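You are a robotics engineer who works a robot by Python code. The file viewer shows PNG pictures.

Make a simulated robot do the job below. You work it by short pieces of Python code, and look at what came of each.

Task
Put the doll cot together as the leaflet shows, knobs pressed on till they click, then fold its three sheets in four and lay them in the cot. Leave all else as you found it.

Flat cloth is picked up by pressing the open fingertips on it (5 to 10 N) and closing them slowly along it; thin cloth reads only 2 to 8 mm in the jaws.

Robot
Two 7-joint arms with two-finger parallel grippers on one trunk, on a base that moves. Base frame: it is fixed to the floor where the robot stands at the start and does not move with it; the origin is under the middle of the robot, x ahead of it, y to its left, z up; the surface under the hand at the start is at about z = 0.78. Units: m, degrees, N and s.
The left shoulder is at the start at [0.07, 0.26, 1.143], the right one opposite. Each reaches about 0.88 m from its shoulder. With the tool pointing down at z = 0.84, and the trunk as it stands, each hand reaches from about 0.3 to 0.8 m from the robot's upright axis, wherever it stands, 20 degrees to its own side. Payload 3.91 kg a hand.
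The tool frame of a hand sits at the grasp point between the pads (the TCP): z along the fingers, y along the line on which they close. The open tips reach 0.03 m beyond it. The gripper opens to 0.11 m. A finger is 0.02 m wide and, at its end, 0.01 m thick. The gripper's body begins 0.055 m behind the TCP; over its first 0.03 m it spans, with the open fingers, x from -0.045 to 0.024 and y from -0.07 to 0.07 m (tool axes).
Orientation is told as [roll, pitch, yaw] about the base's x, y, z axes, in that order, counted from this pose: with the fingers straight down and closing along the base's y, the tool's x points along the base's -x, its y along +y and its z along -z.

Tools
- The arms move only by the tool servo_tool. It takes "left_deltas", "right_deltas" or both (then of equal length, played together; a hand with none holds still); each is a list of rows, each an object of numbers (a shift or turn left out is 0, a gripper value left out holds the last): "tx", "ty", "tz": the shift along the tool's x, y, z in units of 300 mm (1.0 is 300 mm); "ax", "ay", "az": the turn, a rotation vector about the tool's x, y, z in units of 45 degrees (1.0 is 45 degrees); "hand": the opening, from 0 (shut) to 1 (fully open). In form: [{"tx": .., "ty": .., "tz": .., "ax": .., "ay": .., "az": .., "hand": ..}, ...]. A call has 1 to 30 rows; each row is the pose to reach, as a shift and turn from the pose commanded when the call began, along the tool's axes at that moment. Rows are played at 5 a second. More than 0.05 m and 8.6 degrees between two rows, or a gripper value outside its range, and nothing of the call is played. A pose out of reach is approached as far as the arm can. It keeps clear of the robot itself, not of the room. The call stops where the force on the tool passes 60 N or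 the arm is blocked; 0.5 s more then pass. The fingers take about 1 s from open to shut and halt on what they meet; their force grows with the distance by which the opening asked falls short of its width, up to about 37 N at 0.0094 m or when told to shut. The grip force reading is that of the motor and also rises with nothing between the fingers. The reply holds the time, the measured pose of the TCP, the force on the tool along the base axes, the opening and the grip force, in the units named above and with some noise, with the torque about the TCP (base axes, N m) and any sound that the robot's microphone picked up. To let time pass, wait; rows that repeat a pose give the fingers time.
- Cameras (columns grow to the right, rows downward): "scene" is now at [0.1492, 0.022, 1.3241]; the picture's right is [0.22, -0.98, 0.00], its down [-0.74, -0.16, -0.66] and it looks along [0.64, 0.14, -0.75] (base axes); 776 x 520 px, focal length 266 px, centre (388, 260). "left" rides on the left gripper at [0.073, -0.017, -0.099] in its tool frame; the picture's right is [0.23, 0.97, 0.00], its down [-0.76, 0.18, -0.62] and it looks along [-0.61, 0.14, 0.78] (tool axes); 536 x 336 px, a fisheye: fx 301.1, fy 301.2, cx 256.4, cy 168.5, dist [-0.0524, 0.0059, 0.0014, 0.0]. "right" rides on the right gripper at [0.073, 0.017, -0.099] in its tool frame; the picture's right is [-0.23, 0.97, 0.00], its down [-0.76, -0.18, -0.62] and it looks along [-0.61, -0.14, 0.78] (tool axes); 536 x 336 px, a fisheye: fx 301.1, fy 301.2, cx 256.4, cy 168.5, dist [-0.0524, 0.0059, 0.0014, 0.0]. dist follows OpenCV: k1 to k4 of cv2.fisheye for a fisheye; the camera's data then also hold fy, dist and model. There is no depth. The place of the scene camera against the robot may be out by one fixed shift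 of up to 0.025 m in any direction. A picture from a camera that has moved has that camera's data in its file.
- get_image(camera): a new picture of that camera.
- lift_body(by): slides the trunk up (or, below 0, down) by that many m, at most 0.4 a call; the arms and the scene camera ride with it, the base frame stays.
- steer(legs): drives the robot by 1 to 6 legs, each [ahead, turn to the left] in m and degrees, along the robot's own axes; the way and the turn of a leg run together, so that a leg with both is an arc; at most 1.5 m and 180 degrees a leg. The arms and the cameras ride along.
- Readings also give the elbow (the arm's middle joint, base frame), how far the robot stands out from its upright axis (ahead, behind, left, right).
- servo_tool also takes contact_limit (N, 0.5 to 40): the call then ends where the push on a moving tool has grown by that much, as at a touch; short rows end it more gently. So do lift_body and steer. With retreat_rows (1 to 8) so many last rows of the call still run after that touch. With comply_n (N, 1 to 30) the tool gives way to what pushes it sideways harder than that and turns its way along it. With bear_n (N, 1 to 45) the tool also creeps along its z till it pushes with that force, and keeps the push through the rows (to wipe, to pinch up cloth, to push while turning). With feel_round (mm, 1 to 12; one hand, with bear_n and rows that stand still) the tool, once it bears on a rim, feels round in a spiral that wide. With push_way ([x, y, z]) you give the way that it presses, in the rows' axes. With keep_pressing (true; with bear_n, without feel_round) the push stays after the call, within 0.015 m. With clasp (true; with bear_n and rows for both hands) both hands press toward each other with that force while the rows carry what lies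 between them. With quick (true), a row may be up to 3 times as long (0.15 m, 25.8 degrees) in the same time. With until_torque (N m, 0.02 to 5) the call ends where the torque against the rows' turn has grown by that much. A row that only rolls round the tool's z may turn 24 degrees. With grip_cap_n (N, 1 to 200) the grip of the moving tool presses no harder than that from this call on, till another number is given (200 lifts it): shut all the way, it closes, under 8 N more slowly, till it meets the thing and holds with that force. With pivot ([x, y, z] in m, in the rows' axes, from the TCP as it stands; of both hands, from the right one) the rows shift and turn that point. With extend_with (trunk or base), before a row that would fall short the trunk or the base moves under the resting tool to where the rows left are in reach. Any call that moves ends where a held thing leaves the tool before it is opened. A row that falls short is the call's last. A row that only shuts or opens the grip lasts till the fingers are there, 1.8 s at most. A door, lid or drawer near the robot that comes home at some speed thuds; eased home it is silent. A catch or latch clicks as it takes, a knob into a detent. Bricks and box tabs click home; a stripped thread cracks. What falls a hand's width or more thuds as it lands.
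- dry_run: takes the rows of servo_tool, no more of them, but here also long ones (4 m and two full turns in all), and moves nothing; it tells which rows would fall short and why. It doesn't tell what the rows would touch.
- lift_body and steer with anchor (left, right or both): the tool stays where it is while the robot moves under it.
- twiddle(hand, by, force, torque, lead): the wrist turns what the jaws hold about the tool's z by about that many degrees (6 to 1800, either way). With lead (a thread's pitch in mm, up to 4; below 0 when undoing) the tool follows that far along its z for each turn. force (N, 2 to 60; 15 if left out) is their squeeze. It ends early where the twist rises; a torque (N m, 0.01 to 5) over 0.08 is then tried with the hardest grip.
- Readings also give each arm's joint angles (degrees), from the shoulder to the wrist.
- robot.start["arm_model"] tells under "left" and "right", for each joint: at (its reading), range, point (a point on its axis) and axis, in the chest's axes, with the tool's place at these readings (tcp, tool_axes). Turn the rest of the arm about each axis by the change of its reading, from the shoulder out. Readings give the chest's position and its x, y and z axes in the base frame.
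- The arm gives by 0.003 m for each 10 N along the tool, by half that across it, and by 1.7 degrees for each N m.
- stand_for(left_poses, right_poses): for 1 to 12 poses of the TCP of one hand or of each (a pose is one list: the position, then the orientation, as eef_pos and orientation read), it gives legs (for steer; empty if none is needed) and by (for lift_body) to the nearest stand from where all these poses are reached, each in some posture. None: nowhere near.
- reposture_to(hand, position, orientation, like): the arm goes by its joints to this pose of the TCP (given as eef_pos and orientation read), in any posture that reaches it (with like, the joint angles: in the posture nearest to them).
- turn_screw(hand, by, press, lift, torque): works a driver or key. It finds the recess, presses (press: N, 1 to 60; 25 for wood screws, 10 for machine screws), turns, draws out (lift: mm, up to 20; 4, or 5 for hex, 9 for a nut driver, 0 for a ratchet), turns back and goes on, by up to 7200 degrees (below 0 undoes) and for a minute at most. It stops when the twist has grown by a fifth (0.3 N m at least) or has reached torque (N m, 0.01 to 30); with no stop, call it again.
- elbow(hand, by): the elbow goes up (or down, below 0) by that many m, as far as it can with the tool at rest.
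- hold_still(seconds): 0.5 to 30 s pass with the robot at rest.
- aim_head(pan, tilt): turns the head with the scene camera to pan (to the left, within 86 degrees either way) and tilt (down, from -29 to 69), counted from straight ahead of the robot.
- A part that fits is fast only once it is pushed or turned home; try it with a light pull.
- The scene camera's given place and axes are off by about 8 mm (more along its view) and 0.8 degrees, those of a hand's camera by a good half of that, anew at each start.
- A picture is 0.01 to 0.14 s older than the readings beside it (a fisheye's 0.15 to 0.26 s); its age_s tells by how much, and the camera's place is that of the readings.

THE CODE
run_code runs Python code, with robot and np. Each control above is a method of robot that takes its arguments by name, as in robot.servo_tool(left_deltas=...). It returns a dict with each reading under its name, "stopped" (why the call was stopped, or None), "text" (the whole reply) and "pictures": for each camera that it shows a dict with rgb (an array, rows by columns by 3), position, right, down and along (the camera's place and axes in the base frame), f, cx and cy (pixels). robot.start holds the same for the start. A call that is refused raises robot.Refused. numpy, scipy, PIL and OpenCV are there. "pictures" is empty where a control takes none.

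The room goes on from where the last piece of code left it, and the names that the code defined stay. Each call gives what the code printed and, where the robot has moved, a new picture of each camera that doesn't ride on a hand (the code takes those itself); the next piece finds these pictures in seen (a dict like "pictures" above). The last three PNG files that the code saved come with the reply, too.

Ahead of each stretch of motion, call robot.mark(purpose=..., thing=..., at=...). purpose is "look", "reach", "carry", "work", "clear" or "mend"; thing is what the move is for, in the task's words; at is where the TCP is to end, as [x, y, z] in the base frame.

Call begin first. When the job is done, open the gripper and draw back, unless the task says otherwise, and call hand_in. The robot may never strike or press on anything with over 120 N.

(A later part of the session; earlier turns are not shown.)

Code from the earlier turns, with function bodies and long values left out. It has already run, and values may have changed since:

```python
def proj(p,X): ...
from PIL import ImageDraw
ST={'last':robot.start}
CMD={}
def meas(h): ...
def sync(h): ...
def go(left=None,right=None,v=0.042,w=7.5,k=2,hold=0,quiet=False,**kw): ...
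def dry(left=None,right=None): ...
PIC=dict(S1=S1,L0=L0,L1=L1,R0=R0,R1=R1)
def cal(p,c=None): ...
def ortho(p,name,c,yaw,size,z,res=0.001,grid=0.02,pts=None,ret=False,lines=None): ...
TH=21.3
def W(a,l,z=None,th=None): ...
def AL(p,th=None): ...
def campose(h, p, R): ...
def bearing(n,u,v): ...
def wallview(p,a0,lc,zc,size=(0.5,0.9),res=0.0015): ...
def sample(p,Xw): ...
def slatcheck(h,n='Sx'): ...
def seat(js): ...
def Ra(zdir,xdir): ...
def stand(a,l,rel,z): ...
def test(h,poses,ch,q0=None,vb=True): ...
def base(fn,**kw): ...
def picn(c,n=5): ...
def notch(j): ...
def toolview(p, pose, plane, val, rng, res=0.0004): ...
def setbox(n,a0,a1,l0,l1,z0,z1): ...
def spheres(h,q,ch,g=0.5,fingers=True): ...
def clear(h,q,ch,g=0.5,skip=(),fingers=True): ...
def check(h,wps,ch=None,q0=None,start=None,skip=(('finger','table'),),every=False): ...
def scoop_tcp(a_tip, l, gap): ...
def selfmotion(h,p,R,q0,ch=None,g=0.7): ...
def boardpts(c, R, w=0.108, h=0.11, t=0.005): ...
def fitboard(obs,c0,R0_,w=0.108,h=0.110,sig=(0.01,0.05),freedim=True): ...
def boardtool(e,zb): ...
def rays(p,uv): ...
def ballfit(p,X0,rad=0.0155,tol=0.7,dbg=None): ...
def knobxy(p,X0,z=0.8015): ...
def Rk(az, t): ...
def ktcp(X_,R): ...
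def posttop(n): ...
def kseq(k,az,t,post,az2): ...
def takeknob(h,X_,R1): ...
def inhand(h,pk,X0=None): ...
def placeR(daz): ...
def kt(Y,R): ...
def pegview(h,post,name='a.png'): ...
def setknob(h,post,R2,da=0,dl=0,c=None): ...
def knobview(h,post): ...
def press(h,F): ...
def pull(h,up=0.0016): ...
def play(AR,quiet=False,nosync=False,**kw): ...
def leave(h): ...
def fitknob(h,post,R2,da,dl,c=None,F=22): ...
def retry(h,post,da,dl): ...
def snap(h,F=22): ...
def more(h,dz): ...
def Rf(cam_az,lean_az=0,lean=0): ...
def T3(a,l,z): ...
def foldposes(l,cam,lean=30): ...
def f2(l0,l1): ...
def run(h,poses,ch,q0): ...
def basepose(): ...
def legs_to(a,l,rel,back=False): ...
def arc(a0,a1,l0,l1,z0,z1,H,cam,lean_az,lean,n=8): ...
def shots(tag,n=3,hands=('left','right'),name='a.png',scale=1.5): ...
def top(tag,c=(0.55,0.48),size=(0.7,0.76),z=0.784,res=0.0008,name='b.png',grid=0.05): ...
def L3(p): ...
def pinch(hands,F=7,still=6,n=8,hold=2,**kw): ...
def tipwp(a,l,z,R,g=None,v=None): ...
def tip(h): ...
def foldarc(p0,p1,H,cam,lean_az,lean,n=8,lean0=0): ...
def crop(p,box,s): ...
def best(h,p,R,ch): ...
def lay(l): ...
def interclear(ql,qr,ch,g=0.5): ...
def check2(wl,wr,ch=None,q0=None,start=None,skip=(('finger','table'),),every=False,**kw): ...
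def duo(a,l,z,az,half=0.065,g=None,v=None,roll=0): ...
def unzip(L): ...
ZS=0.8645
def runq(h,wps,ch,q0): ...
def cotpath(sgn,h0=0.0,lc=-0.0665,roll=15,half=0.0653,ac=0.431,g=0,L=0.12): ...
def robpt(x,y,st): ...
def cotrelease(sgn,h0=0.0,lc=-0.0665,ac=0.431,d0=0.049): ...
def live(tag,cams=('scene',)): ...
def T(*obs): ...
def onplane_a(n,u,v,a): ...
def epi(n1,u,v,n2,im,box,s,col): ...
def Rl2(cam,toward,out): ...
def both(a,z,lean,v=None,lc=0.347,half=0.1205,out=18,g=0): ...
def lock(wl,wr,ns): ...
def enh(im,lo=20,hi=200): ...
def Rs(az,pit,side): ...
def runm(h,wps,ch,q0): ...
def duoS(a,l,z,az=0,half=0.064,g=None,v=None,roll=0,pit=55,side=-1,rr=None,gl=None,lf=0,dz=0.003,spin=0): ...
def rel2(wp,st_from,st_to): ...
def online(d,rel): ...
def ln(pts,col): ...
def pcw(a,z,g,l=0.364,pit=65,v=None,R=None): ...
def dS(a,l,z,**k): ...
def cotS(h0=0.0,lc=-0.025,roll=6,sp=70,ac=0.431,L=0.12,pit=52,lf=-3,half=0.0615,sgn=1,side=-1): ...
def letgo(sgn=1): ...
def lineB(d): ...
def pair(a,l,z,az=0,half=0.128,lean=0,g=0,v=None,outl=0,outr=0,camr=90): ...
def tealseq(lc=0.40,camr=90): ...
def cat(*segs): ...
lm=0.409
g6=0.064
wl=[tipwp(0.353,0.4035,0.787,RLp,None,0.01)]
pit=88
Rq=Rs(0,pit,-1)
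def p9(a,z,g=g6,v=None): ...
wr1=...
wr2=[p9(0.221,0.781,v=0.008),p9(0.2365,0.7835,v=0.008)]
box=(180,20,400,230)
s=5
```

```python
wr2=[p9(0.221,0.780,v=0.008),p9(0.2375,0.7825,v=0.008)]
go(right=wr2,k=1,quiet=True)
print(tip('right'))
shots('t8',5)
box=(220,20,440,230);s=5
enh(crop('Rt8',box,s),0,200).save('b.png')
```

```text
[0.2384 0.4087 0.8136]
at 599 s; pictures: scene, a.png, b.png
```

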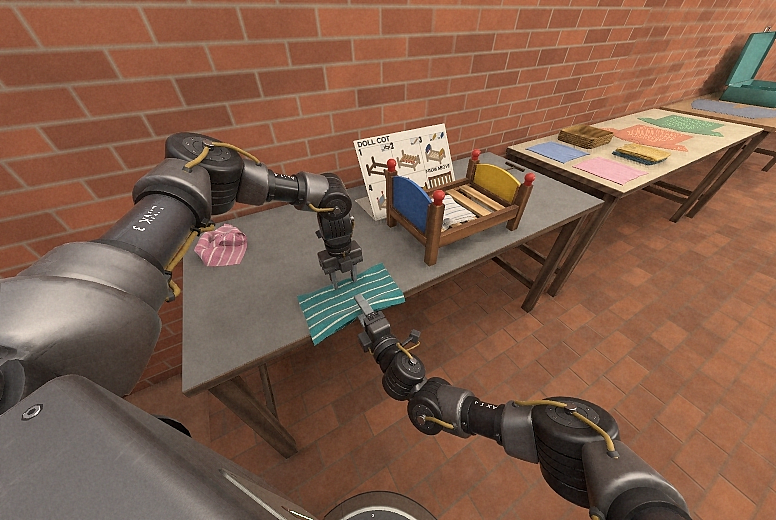

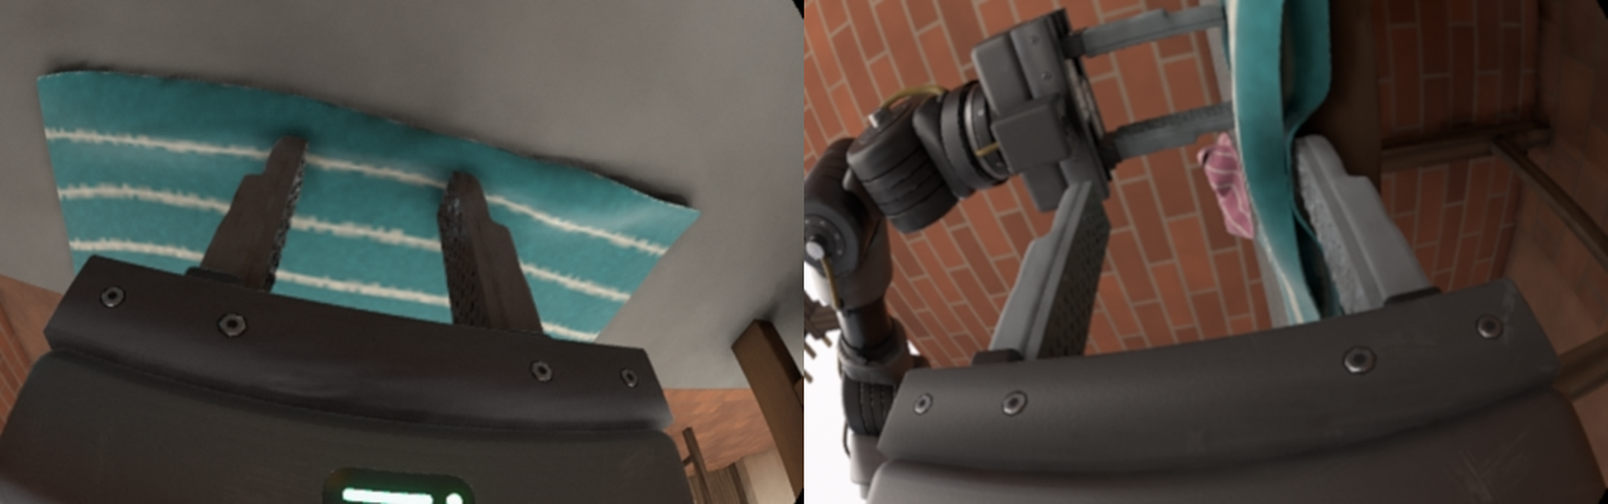

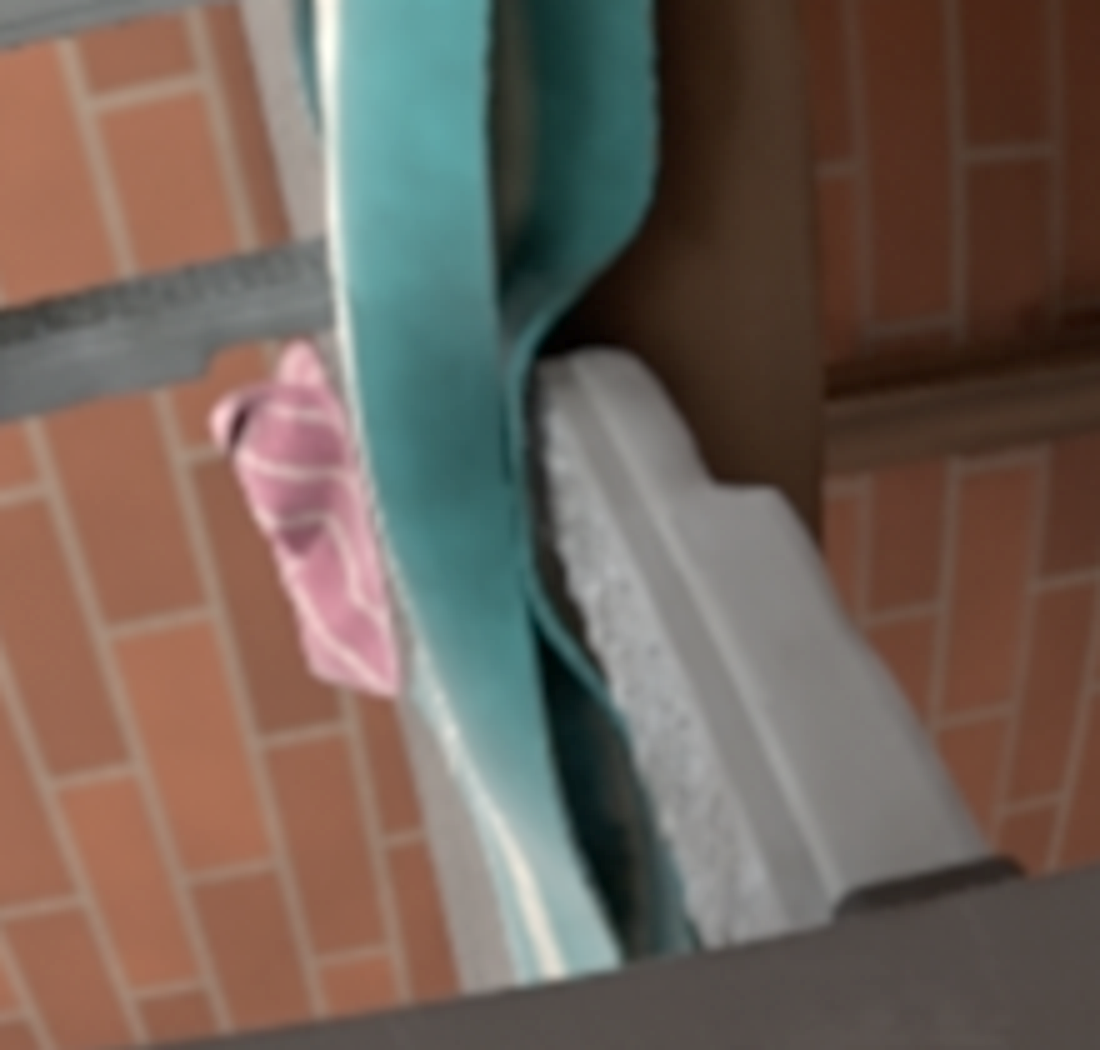

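```python
box=(290,60,400,200);s=8
im=enh(crop('Rt8',box,s),0,180);D=ImageDraw.Draw(im);pc=cal(PIC['Rt8'])
p,R=meas('right'); w_=ST['last']['right_width']/2
for d in (0.03,0.02,0.01,0.0):
    pts=[proj(pc,p+R@[x,w_,d]) for x in(-0.01,0.01)]
    D.line([((x-box[0]+.5)*s,(y-box[1]+.5)*s) for x,y in pts],fill=(255,255,0))
im.save('a.png')
PIC['St8']=picn('scene',12); enh(crop('St8',(310,270,410,350),11),10,220).save('b.png')
i1=ortho(picn('left',4),'c.png',W(0.29,0.405),TH,(0.2,0.3),0.784,res=0.0003,grid=0.02)
```

```text
at 599 s; pictures: a.png, b.png, c.png
```

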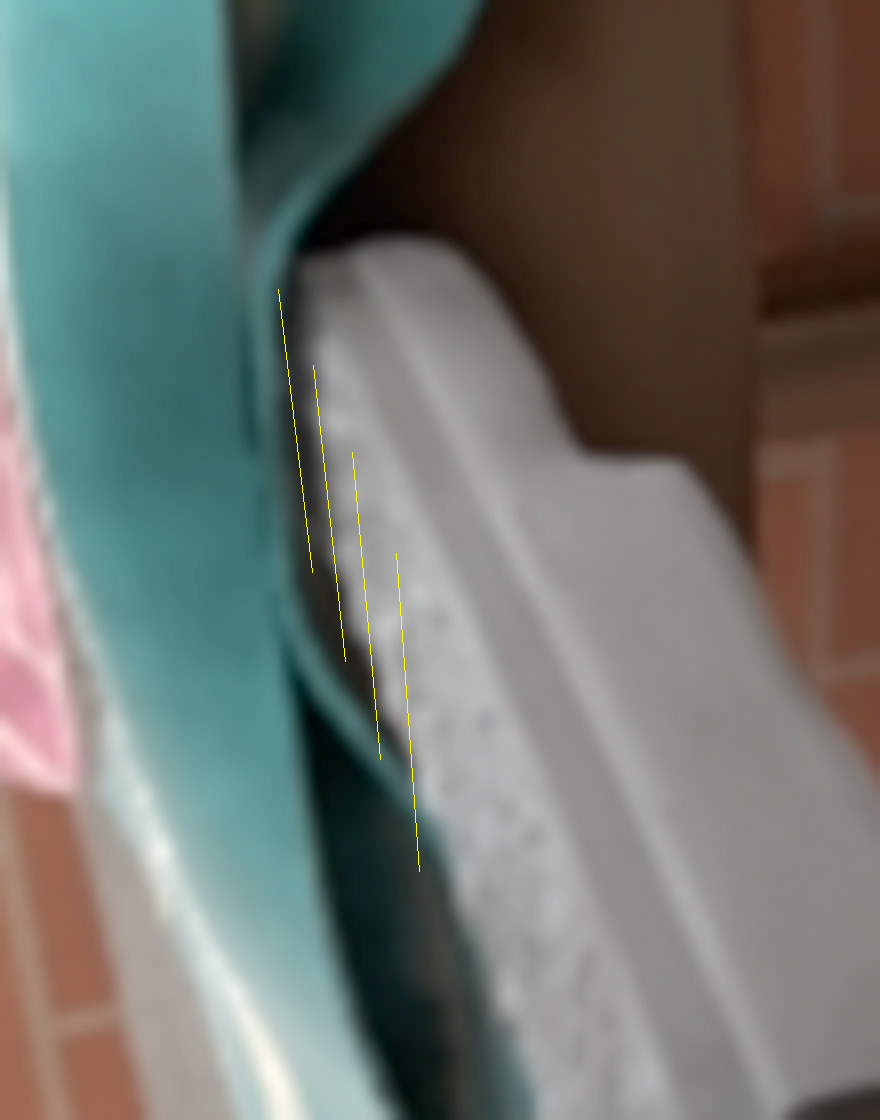

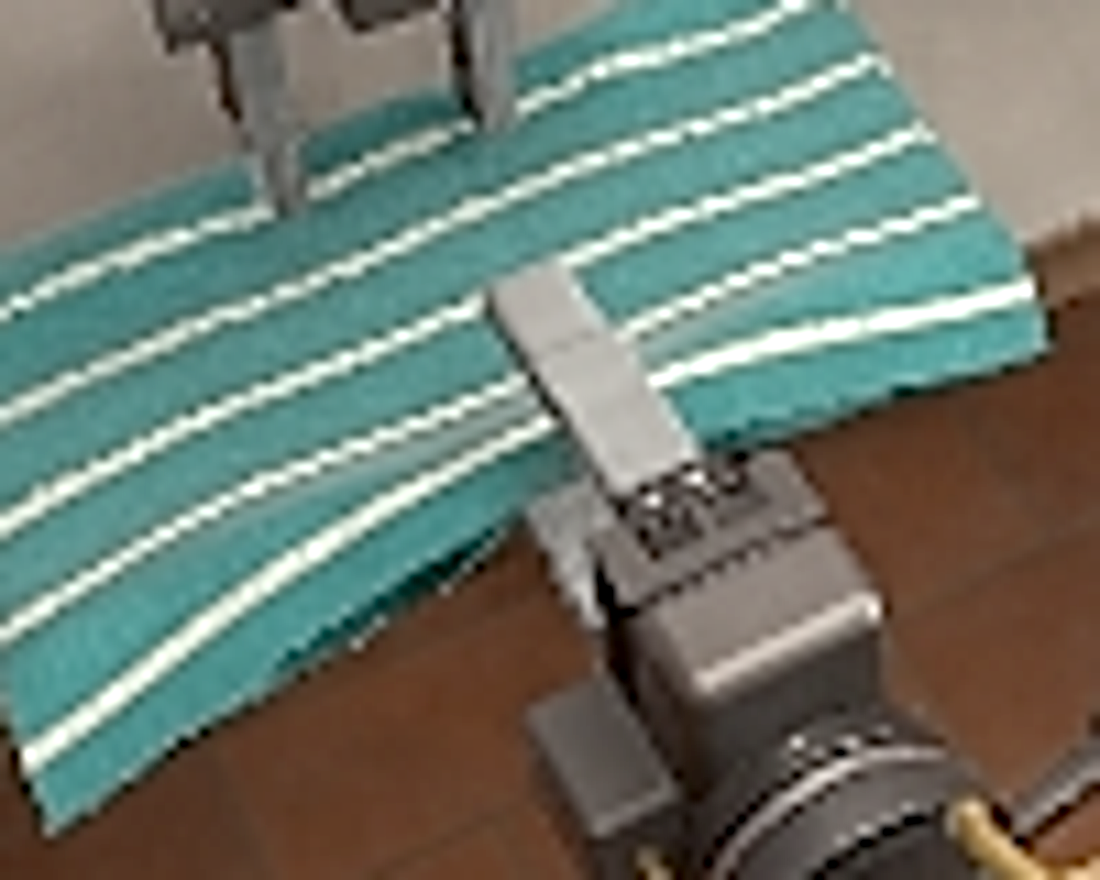

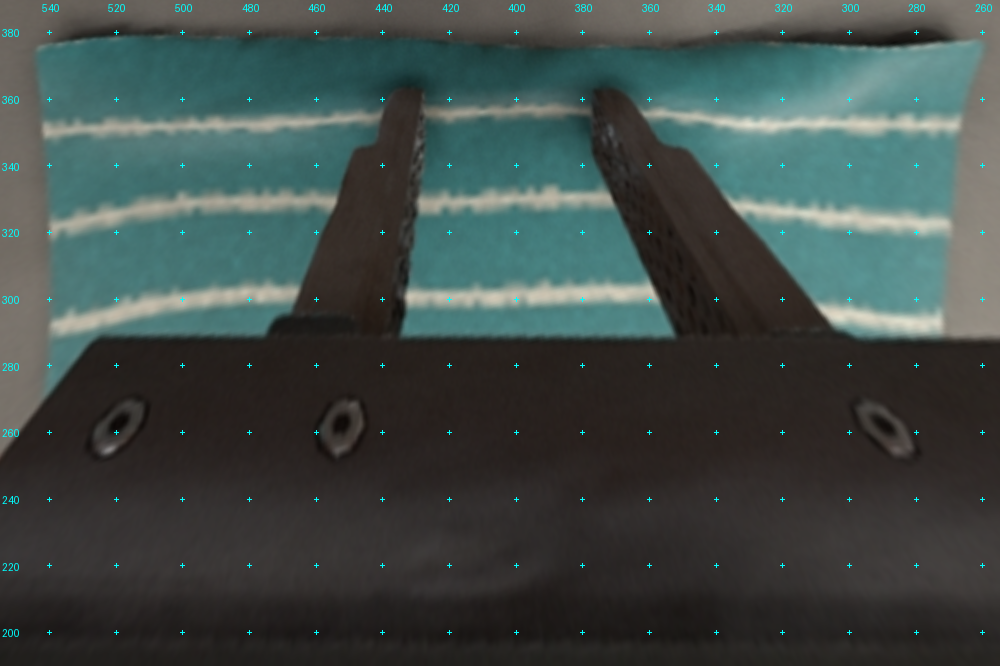

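```python
def p9l(a,z,l,g=g6,v=None): return pcw(a,z,g,l=l,pit=pit,v=v,R=Rq)
go(right=[p9l(0.237,0.782,lm+0.026,v=0.012),p9l(0.2375,0.7825,lm,v=0.012)],k=1,quiet=True)
print(tip('right'))
shots('t9',5)
box=(250,20,420,220);s=5
im=enh(crop('Rt9',box,s),0,180);D=ImageDraw.Draw(im);pc=cal(PIC['Rt9'])
p,R=meas('right'); w_=ST['last']['right_width']/2
for d in (0.03,0.02,0.01,0.0):
    pts=[proj(pc,p+R@[x,w_,d]) for x in(-0.01,0.01)]
    D.line([((x-box[0]+.5)*s,(y-box[1]+.5)*s) for x,y in pts],fill=(255,255,0))
im.save('b.png')
PIC['St9']=picn('scene',12); enh(crop('St9',(310,270,410,350),11),10,220).save('c.png')
```

```text
[0.2387 0.4091 0.8135]
at 601 s; pictures: scene, a.png, b.png, c.png
```

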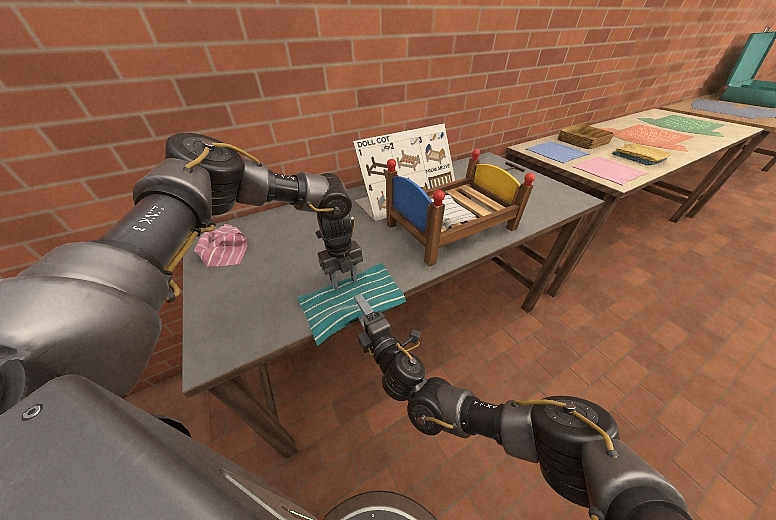

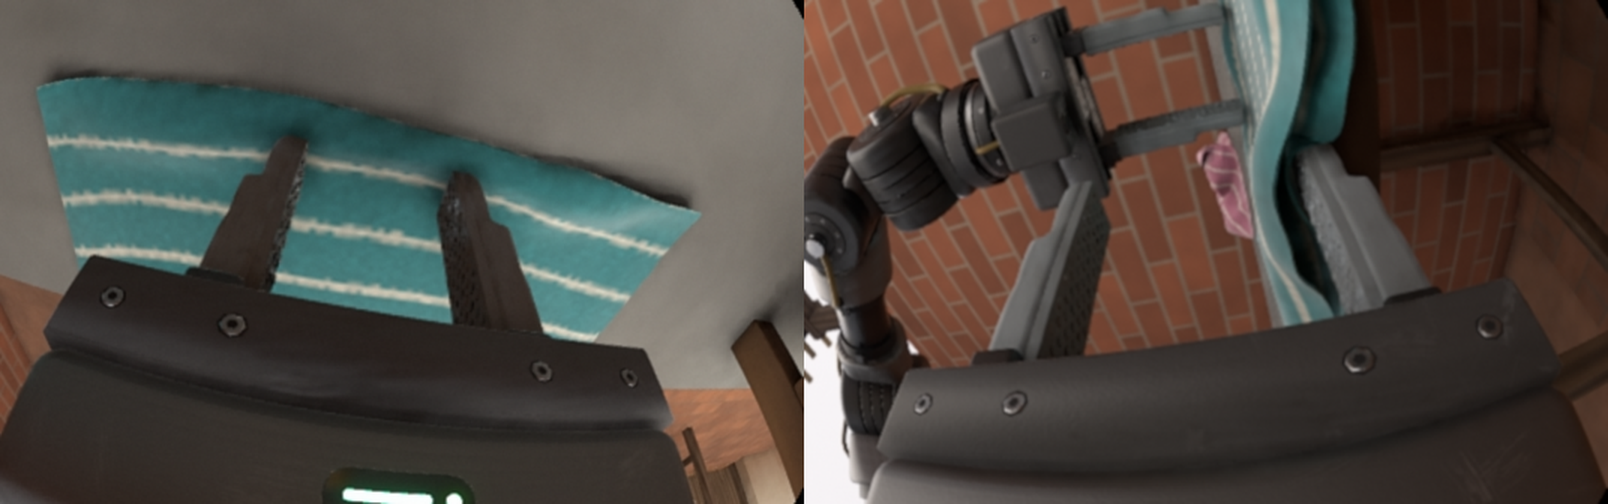

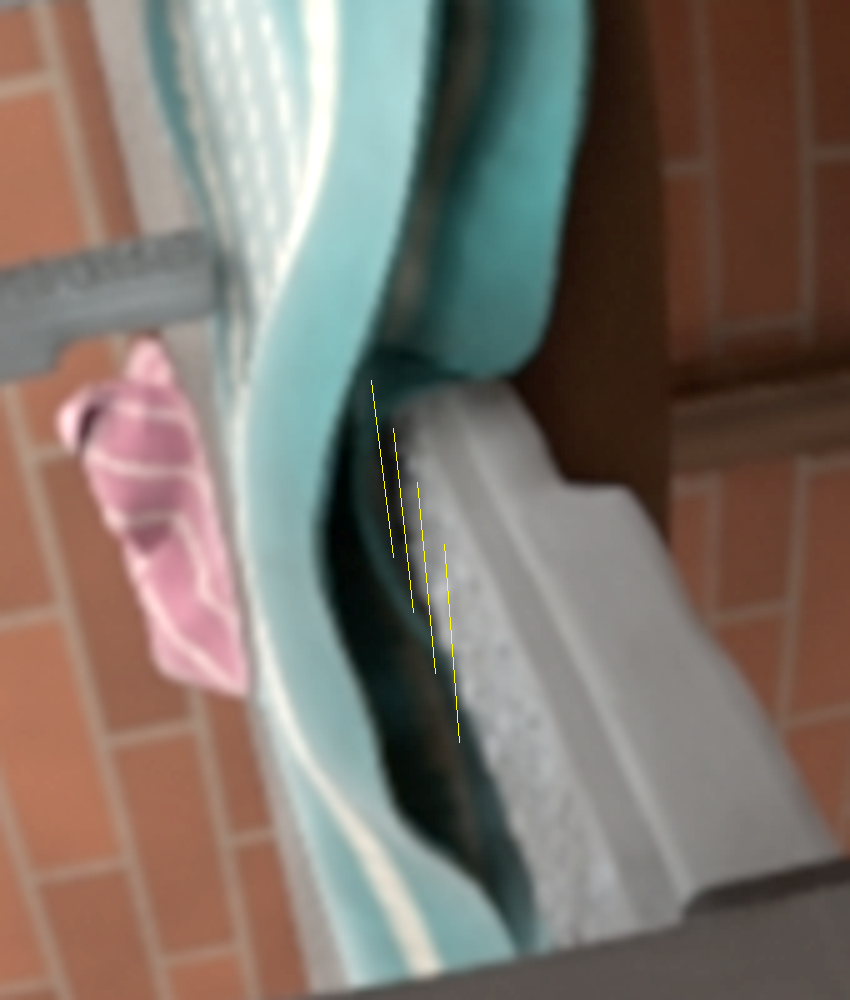

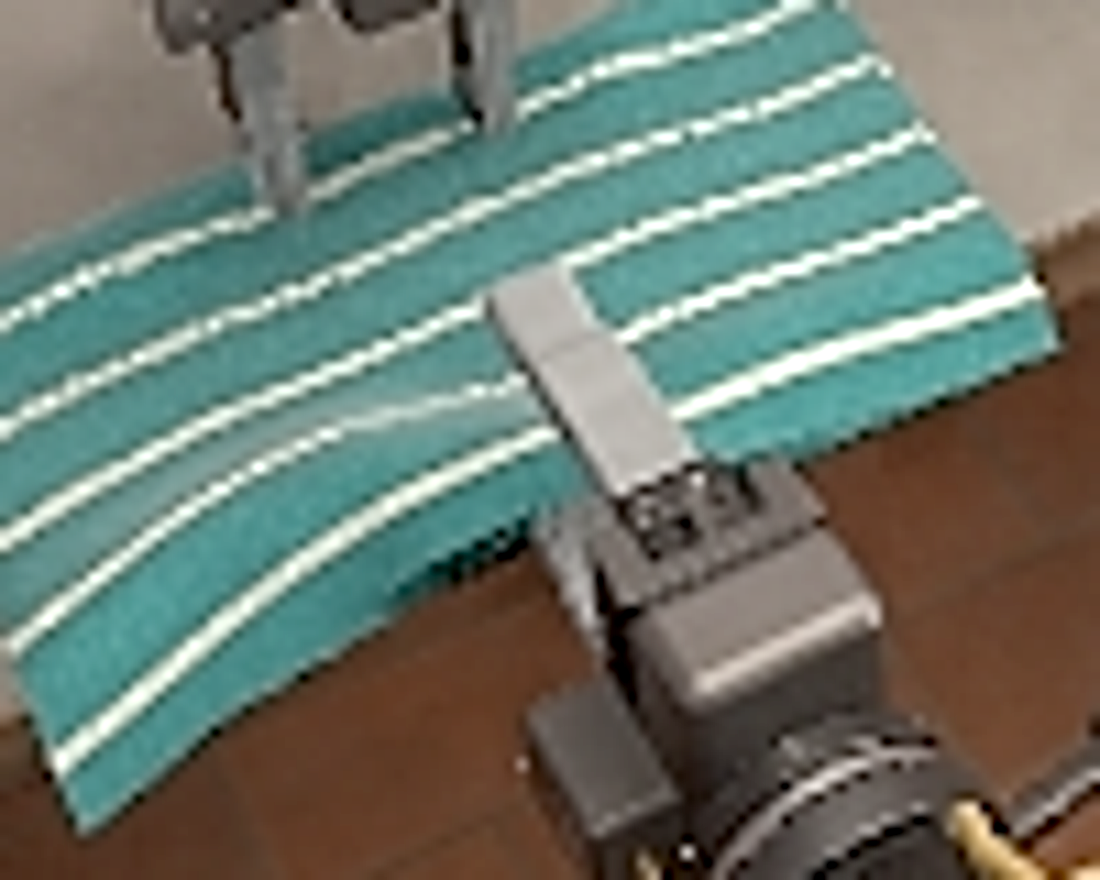

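```python
robot.mark(purpose='reach',thing='teal sheet',at=L3(pcw(0.238,0.783,0.003,l=lm)[0]))
rows=[]
gs=[0.053,0.042,0.031,0.02,0.01,0.003,0.003,0.003]; gc=[0.058,0.048,0.037,0.026,0.016,0.006,0,0]; ps=[86,83,80,78,76,76,76,76]
for g,gg,pt in zip(gs,gc,ps):
    p,R,_=pcw(0.2378,0.7835,g,l=lm,pit=pt,R=Rs(0,pt,-1)); rows.append((p,R,gg/0.11))
play({'right':rows})
print(tip('right'))
shots('t10',5)
box=(200,20,370,220);s=5
enh(crop('Rt10',box,s),0,180).save('b.png')
```

```text
t 602.9 stopped: None base [-0.5075, 0.5123, -34.2] chest z 1.1797
  right [0.046, 0.4573, 0.7914] [-76.4, 0.0, 111.4] F [-0.1, 0.1, 1.7] T [-0.01, 0.08, 0.03] w 0.0027 gf 36.3 q [53.0, -9.6, -113.1, 69.6, 27.2, -27.5, -25.5] el [-0.305, 0.17, 0.948]
  >> right joints allow a turn about the tool's z of: [110.0, -180.0]
[0.2381 0.4094 0.7843]
at 603 s; pictures: scene, a.png, b.png
```

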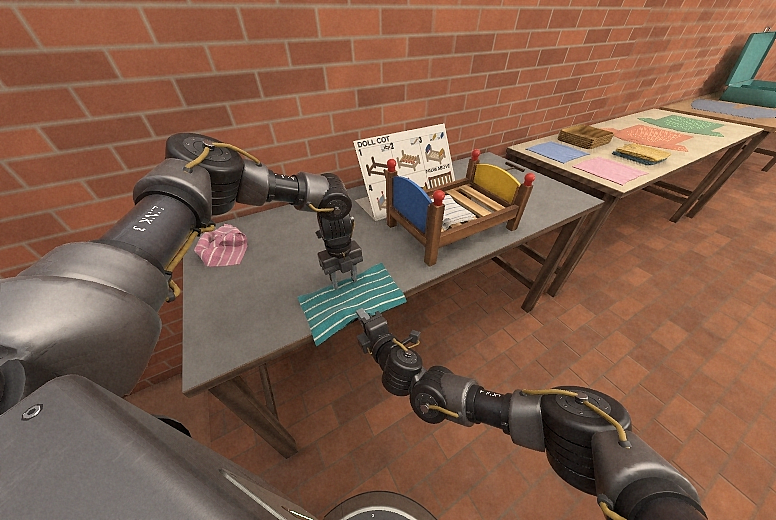

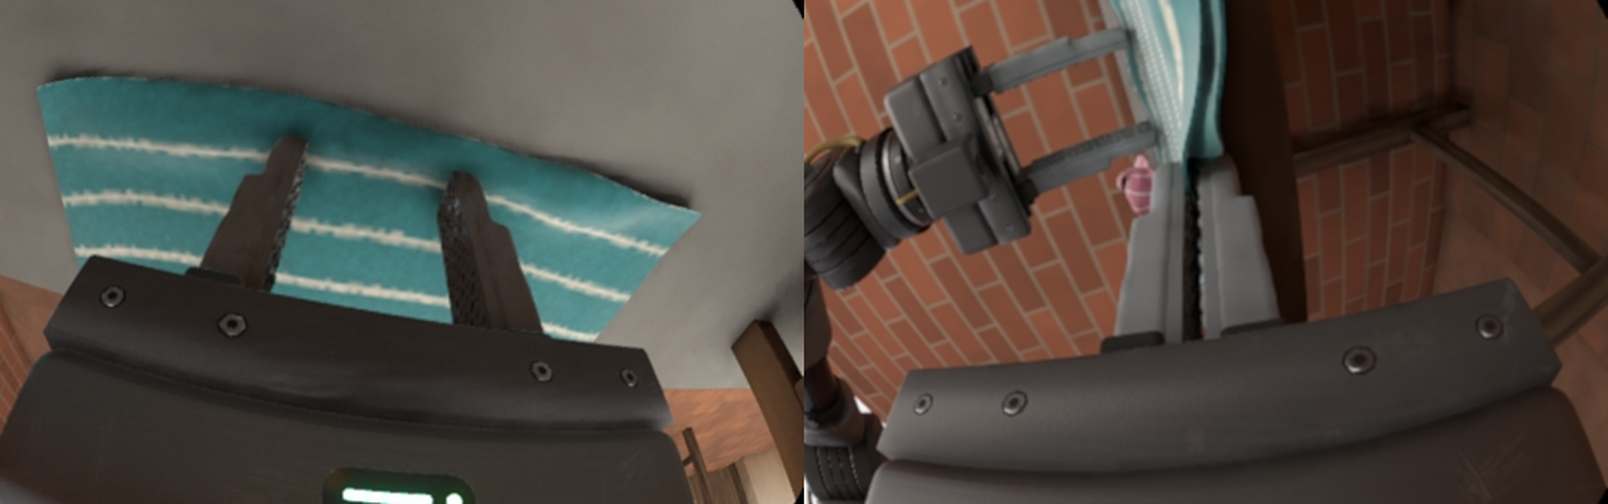

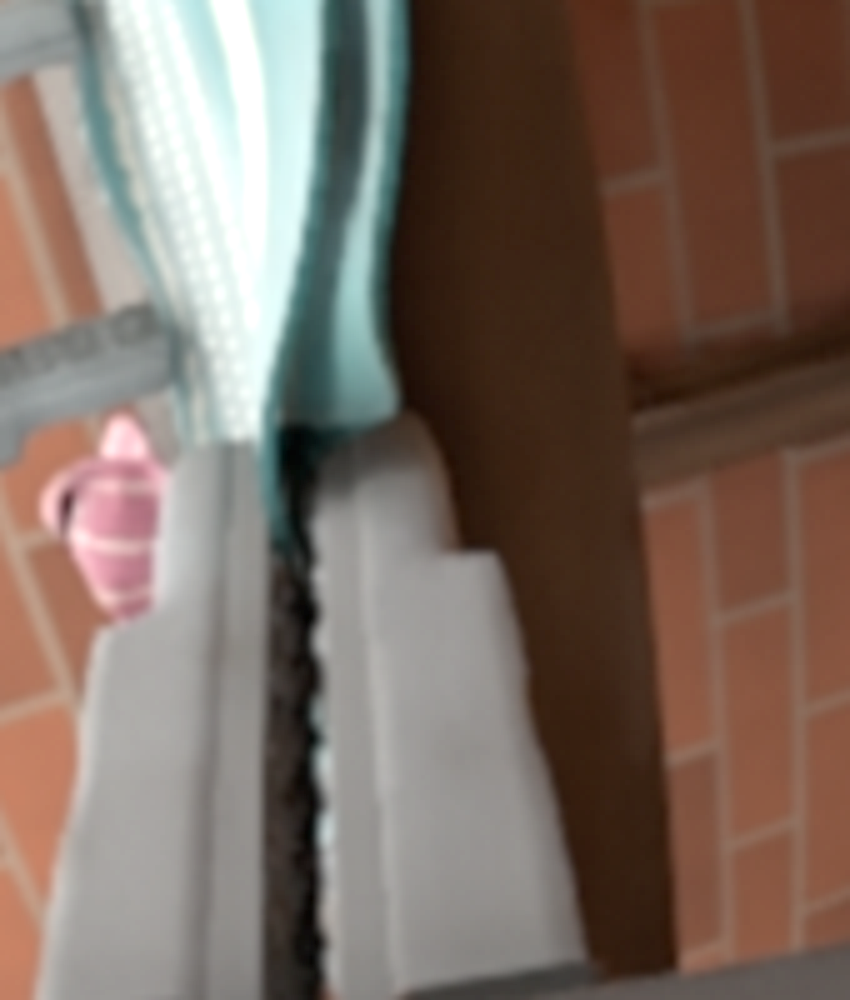

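```python
pinch(['left'],F=7,still=4,n=8,hold=2)
print(tip('left'))
shots('t11',3)
```

```text
t 607.6 stopped: None base [-0.5075, 0.5123, -34.2] chest z 1.1797
  left [0.1827, 0.5033, 0.8121] [0.2, -0.1, -158.4] F [-0.9, 1.4, 6.1] T [0.03, -0.02, 0.01] w 0.002 gf 34.5 q [94.1, 37.8, -122.9, 78.6, -60.4, 9.0, 7.8] el [0.076, 0.686, 1.186]
  >> left joints allow a turn about the tool's z of: [190.0, -170.0]
[0.353  0.4024 0.7821]
at 608 s; pictures: scene, a.png
```

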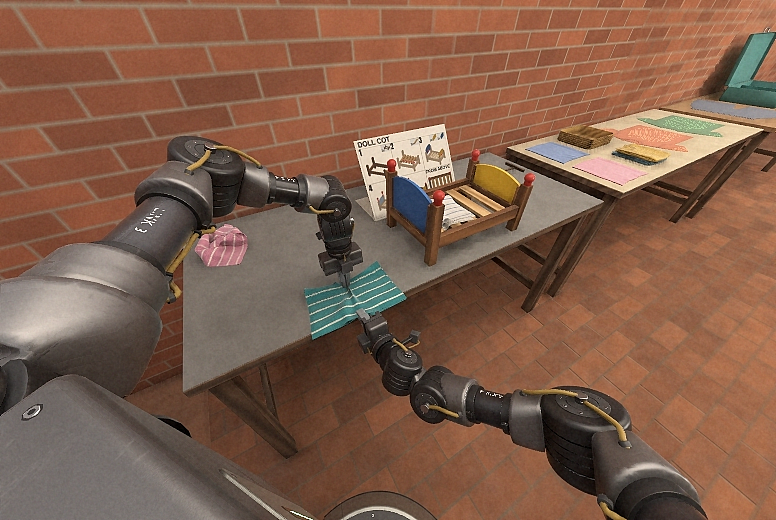

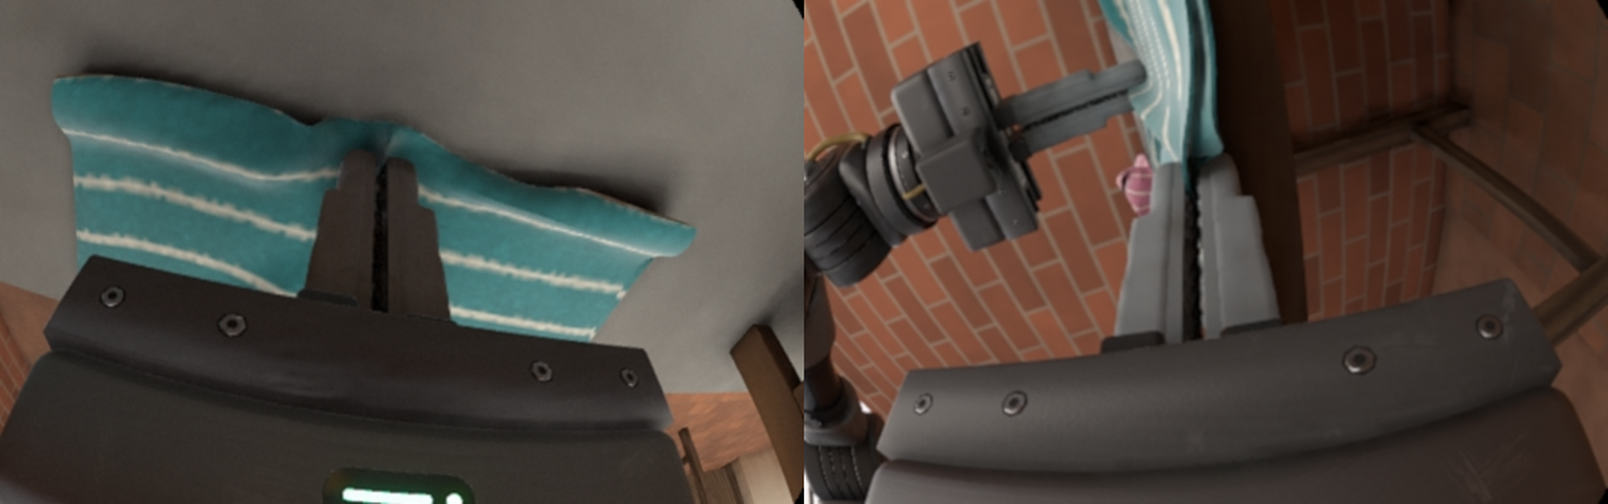

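```python
for h in('left','right'): sync(h); CMD[h][2]=0.
hf=0.0585
seq=[dS(0.297,0.406,0.80,v=0.01,dz=0.012,half=hf,az=-3,pit=74),dS(0.31,0.406,0.88,v=0.02,half=hf,az=-1,pit=68),dS(0.305,0.40,0.975,v=0.022,lf=-3,pit=60,half=hf)]
L,R=unzip(seq); check2(L,R)
robot.mark(purpose='work',thing='teal sheet',at=L3(L[-1][0]))
go(left=L,right=R)
print(tip('left'),tip('right'))
shots('t12',3)
PIC['St12']=picn('scene',6); enh(crop('St12',(270,170,430,330),6),20,240).save('b.png')
```

```text
14 rows; inter (0.062, 'block', 'finger') ik {'left': 0.0, 'right': 0.0} clear {'left': (0.084, 'house', 'table'), 'right': (0.084, 'house', 'table')}
  end [ 115.   38. -121.   83.  -79.   18.    7.] [ 64. -13. -66.  89. -46. -52.  -5.]
t 610.9 stopped: None base [-0.5075, 0.5123, -34.2] chest z 1.1793
  left [0.192, 0.5044, 1.0027] [-0.3, 2.9, -159.2] F [-1.0, -0.3, 0.0] T [-0.05, -0.02, 0.02] w 0.002 gf 34.4 q [117.5, 37.3, -125.3, 84.4, -75.1, 20.2, 8.1] el [0.053, 0.699, 1.309]
  right [0.0622, 0.4528, 1.0066] [-59.7, -0.2, 111.2] F [0.1, 0.3, 0.1] T [0.02, -0.02, 0.07] w 0.0027 gf 37.2 q [70.7, -11.3, -73.3, 88.5, -44.2, -48.2, 4.6] el [-0.248, 0.147, 1.067]
  >> left joints allow a turn about the tool's z of: [180.0, -160.0] | right joints allow a turn about the tool's z of: [70.0, -170.0]
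[0.3636 0.4003 0.9727] [0.2483 0.3993 0.9915]
at 612 s; pictures: scene, a.png, b.png
```

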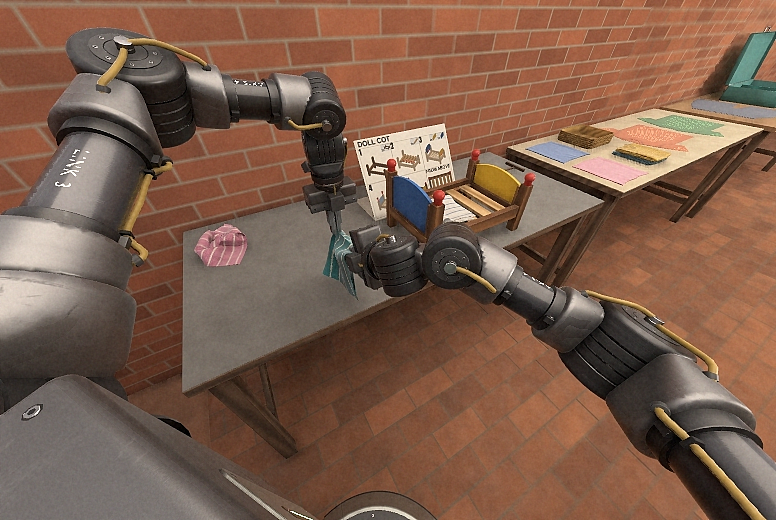

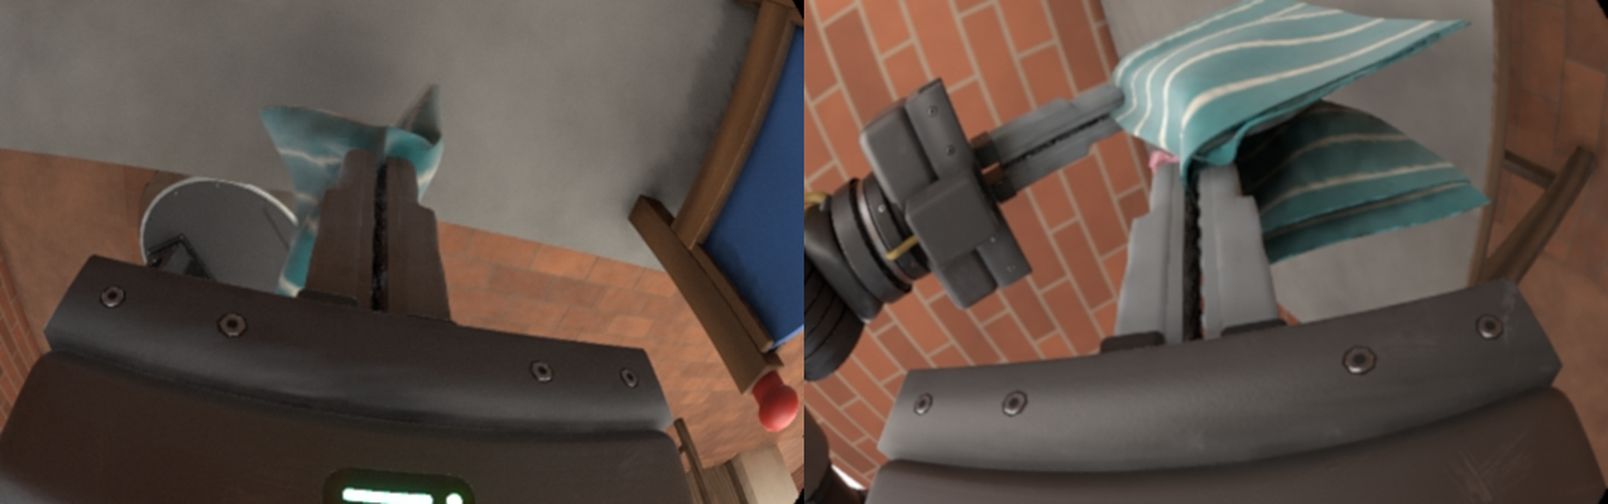

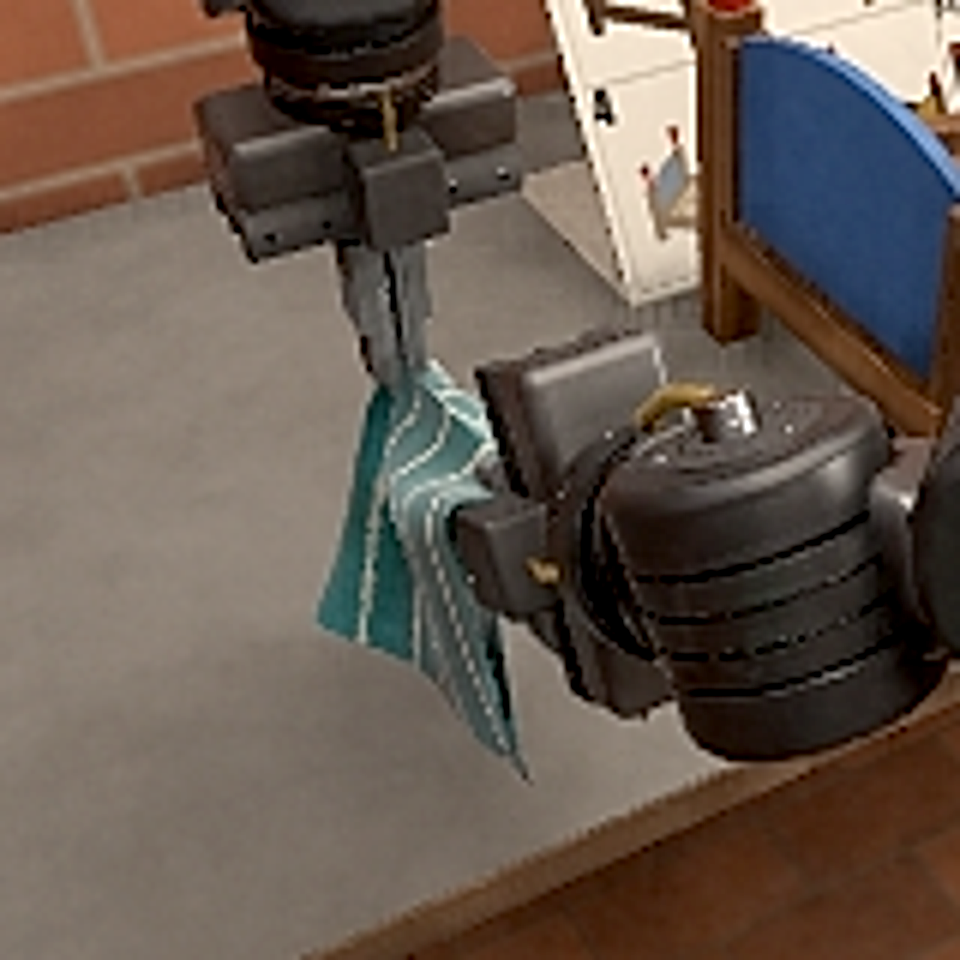

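```python
def cotS2(lf_,hend=0.026,l0=-0.207,roll=8,sp=65,ac=0.431,pit=52,lf=-3,half=0.0585):
    """lf_: final l of the far fingertips"""
    pts=[(l0+0.002,0.20,0,0.035),(l0,0.137,0,0.025),(l0+0.018,0.113,0,0.014),((l0+lf_)/2-0.02,0.095,0.15,0.016),(lf_-0.06,0.07+(hend-0.026)*0.5,0.5,0.016),(lf_-0.02,hend+0.014,0.85,0.014),(lf_,hend,1,0.011)]
    out=[]
    for l_,h,r,v in pts:
        wl,wr=duoS(ac,l_,ZS+h,0,half=half,g=0,v=v,roll=roll*r,rr=0,spin=-sp*r,pit=pit,side=-1,lf=lf,dz=0.017-0.012*r)
        wr=(wr[0]+T3(0,0.011*r,0),)+wr[1:]
        out.append((wl,wr))
    return out
b=basepose()
seq=[dS(0.21,0.30,1.125,v=0.032,lf=-8,pit=55,half=hf)]
L,R=unzip(seq); q_,e_=check2(L,R)
for fw in (0.46,0.48,0.50):
    B2=(b[0]+fw*np.cos(np.radians(b[2])),b[1]+fw*np.sin(np.radians(b[2])),b[2]); ch=stand(*B2,1.26)
    st={h:tuple(rel2((e_[h][0]+[0,0,0.08],e_[h][1],0),b,B2)) for h in e_}
    Lc,Rc=unzip(cotS2(-0.010)); print(fw,np.round(B2,3),AL(st['left'][0]).round(3))
    check2(Lc,Rc,ch=ch,q0=q_,start=st,skip=(('finger','cot'),))
```

```text
9 rows; inter (0.051, 'block', 'finger') ik {'left': 0.0, 'right': 0.0} clear {'left': (0.177, 'finger', 'NL'), 'right': (0.226, 'cam', 'NL')}
  end [ 131.   13. -130.   73.  -80.   38.   14.] [ 96.   4. -66. 101. -69. -25.  35.]
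0.46 [ -0.026   0.283 -55.5  ] [ 0.525 -0.079  1.236]
27 rows; inter (0.051, 'block', 'finger') ik {'left': 0.0, 'right': 0.0} clear {'left': (0.048, 'finger', 'yellow'), 'right': (0.041, 'house', 'NR')}
  end [  94.   37. -113.  105.  -64.   -9.   32.] [ 65.   6. -99. 105. -23. -51. -63.]
0.48 [ -0.015   0.266 -55.5  ] [ 0.536 -0.096  1.236]
27 rows; inter (0.051, 'block', 'finger') ik {'left': 0.0, 'right': 0.0} clear {'left': (0.047, 'finger', 'yellow'), 'right': (0.041, 'house', 'NR')}
  end [  94.   38. -113.  109.  -64.  -11.   35.] [  64.    6. -100.  108.  -23.  -54.  -62.]
0.5 [ -0.004   0.25  -55.5  ] [ 0.548 -0.112  1.236]
27 rows; inter (0.051, 'block', 'finger') ik {'left': 0.0, 'right': 0.0} clear {'left': (0.047, 'finger', 'yellow'), 'right': (0.041, 'house', 'NR')}
  end [  94.   39. -114.  114.  -65.  -13.   38.] [  63.    5. -101.  111.  -23.  -58.  -62.]
at 612 s; pictures: none, as the robot has not moved
```

```python
robot.mark(purpose='carry',thing='teal sheet',at=L3(Lc[-1][0]))
go(left=L,right=R,quiet=True)
base('lift_body',by=0.08)
print(tip('left'),tip('right'))
if tip('left')[2]>1.19:
    base('steer',legs=[[0.48,0]])
    print(basepose(),tip('left'),tip('right'))
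    top('t13',c=(0.43,-0.06),size=(0.4,0.56),z=ZS,res=0.0006)
    shots('t13',2)
```

```text
t 616.0 stopped: None base [-0.5075, 0.5123, -34.2] chest z 1.2592
  left [0.1381, 0.3751, 1.2314] [-0.1, 7.7, -159.0] F [-1.3, -0.8, -0.3] T [0.02, -0.04, 0.02] w 0.002 gf 34.1 q [132.2, 12.9, -132.4, 74.1, -76.4, 40.0, 15.3] el [-0.027, 0.576, 1.495]
  right [0.012, 0.3254, 1.2381] [-54.8, -0.2, 111.4] F [0.9, 0.5, 0.2] T [0.01, 0.04, 0.07] w 0.0027 gf 37.2 q [94.8, 3.9, -64.9, 100.6, -70.6, -25.5, 33.8] el [-0.28, 0.047, 1.304]
[0.2689 0.2993 1.2017] [0.1539 0.2989 1.2208]
t 619.3 stopped: None base [-0.1151, 0.2466, -33.9] chest z 1.2593
  left [0.5278, 0.1094, 1.2334] [0.0, 7.8, -159.2] F [-1.5, -0.6, -0.2] T [0.0, -0.05, 0.02] w 0.002 gf 34.0 q [132.3, 12.9, -132.4, 74.0, -76.4, 40.0, 15.2] el [0.365, 0.309, 1.495]
  right [0.4015, 0.0602, 1.2401] [-54.9, -0.1, 111.2] F [0.3, 0.4, 0.2] T [0.02, 0.0, 0.07] w 0.0027 gf 36.8 q [94.9, 3.9, -64.9, 100.6, -70.7, -25.4, 33.9] el [0.111, -0.219, 1.305]
[ -0.0177   0.2716 -55.2   ] [ 0.5356 -0.0898  1.2037] [ 0.4205 -0.0898  1.2228]
at 623 s; pictures: scene, b.png, a.png
```

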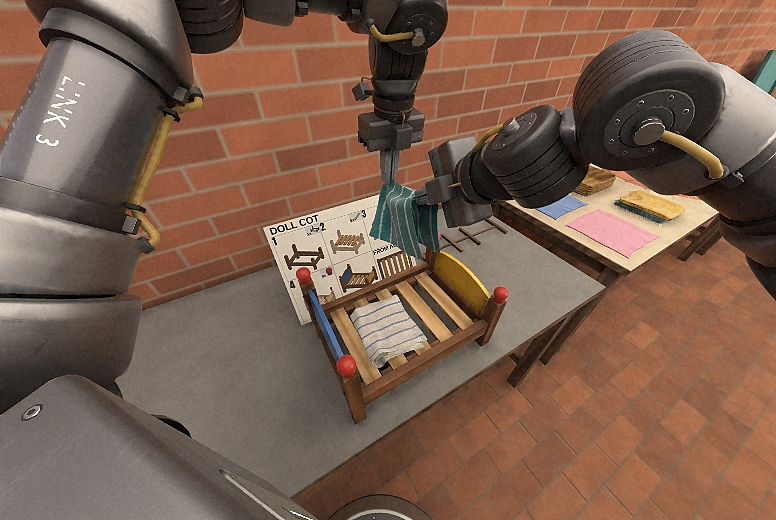

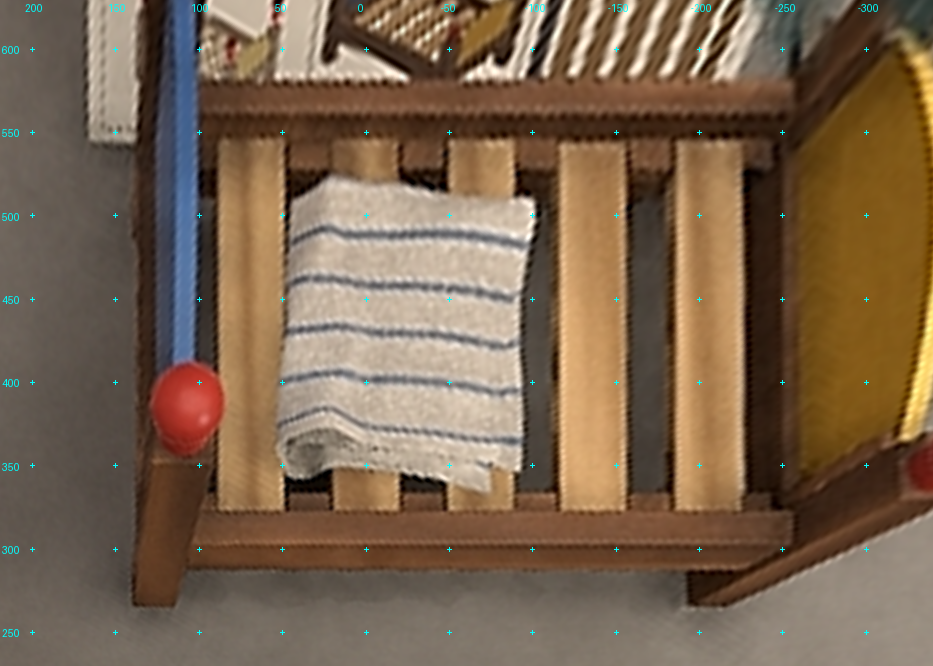

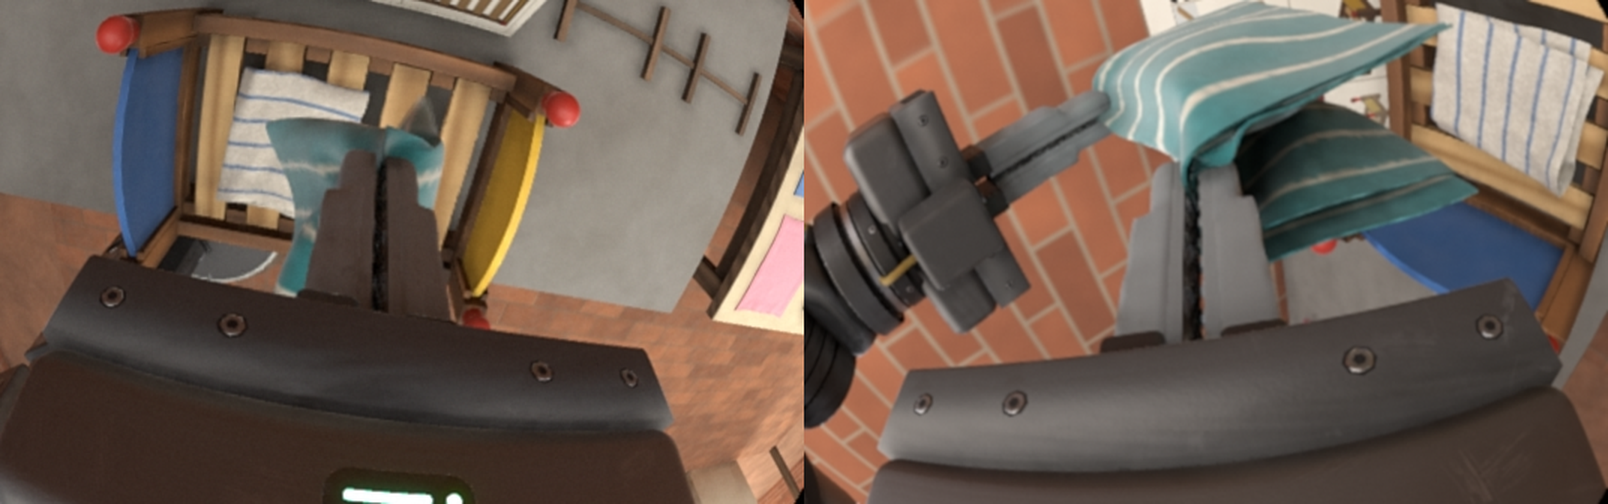

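```python
enh(crop('St13',(355,170,455,275),9),10,220).save('a.png')
T(('St13',370.5,236.5),('Lt13',178.5,80.5))
T(('St13',418,263),('Rt13',449.3,128))
T(('St13',438,251),('Rt13',432,15.3))
```

```text
[ 0.5188 -0.0347  1.0921] [1.9, 1.9]
[ 0.3669 -0.0596  1.1199] [1.4, 1.4]
[ 0.3898 -0.1262  1.1031] [1.6, 1.6]
at 623 s; pictures: a.png
```

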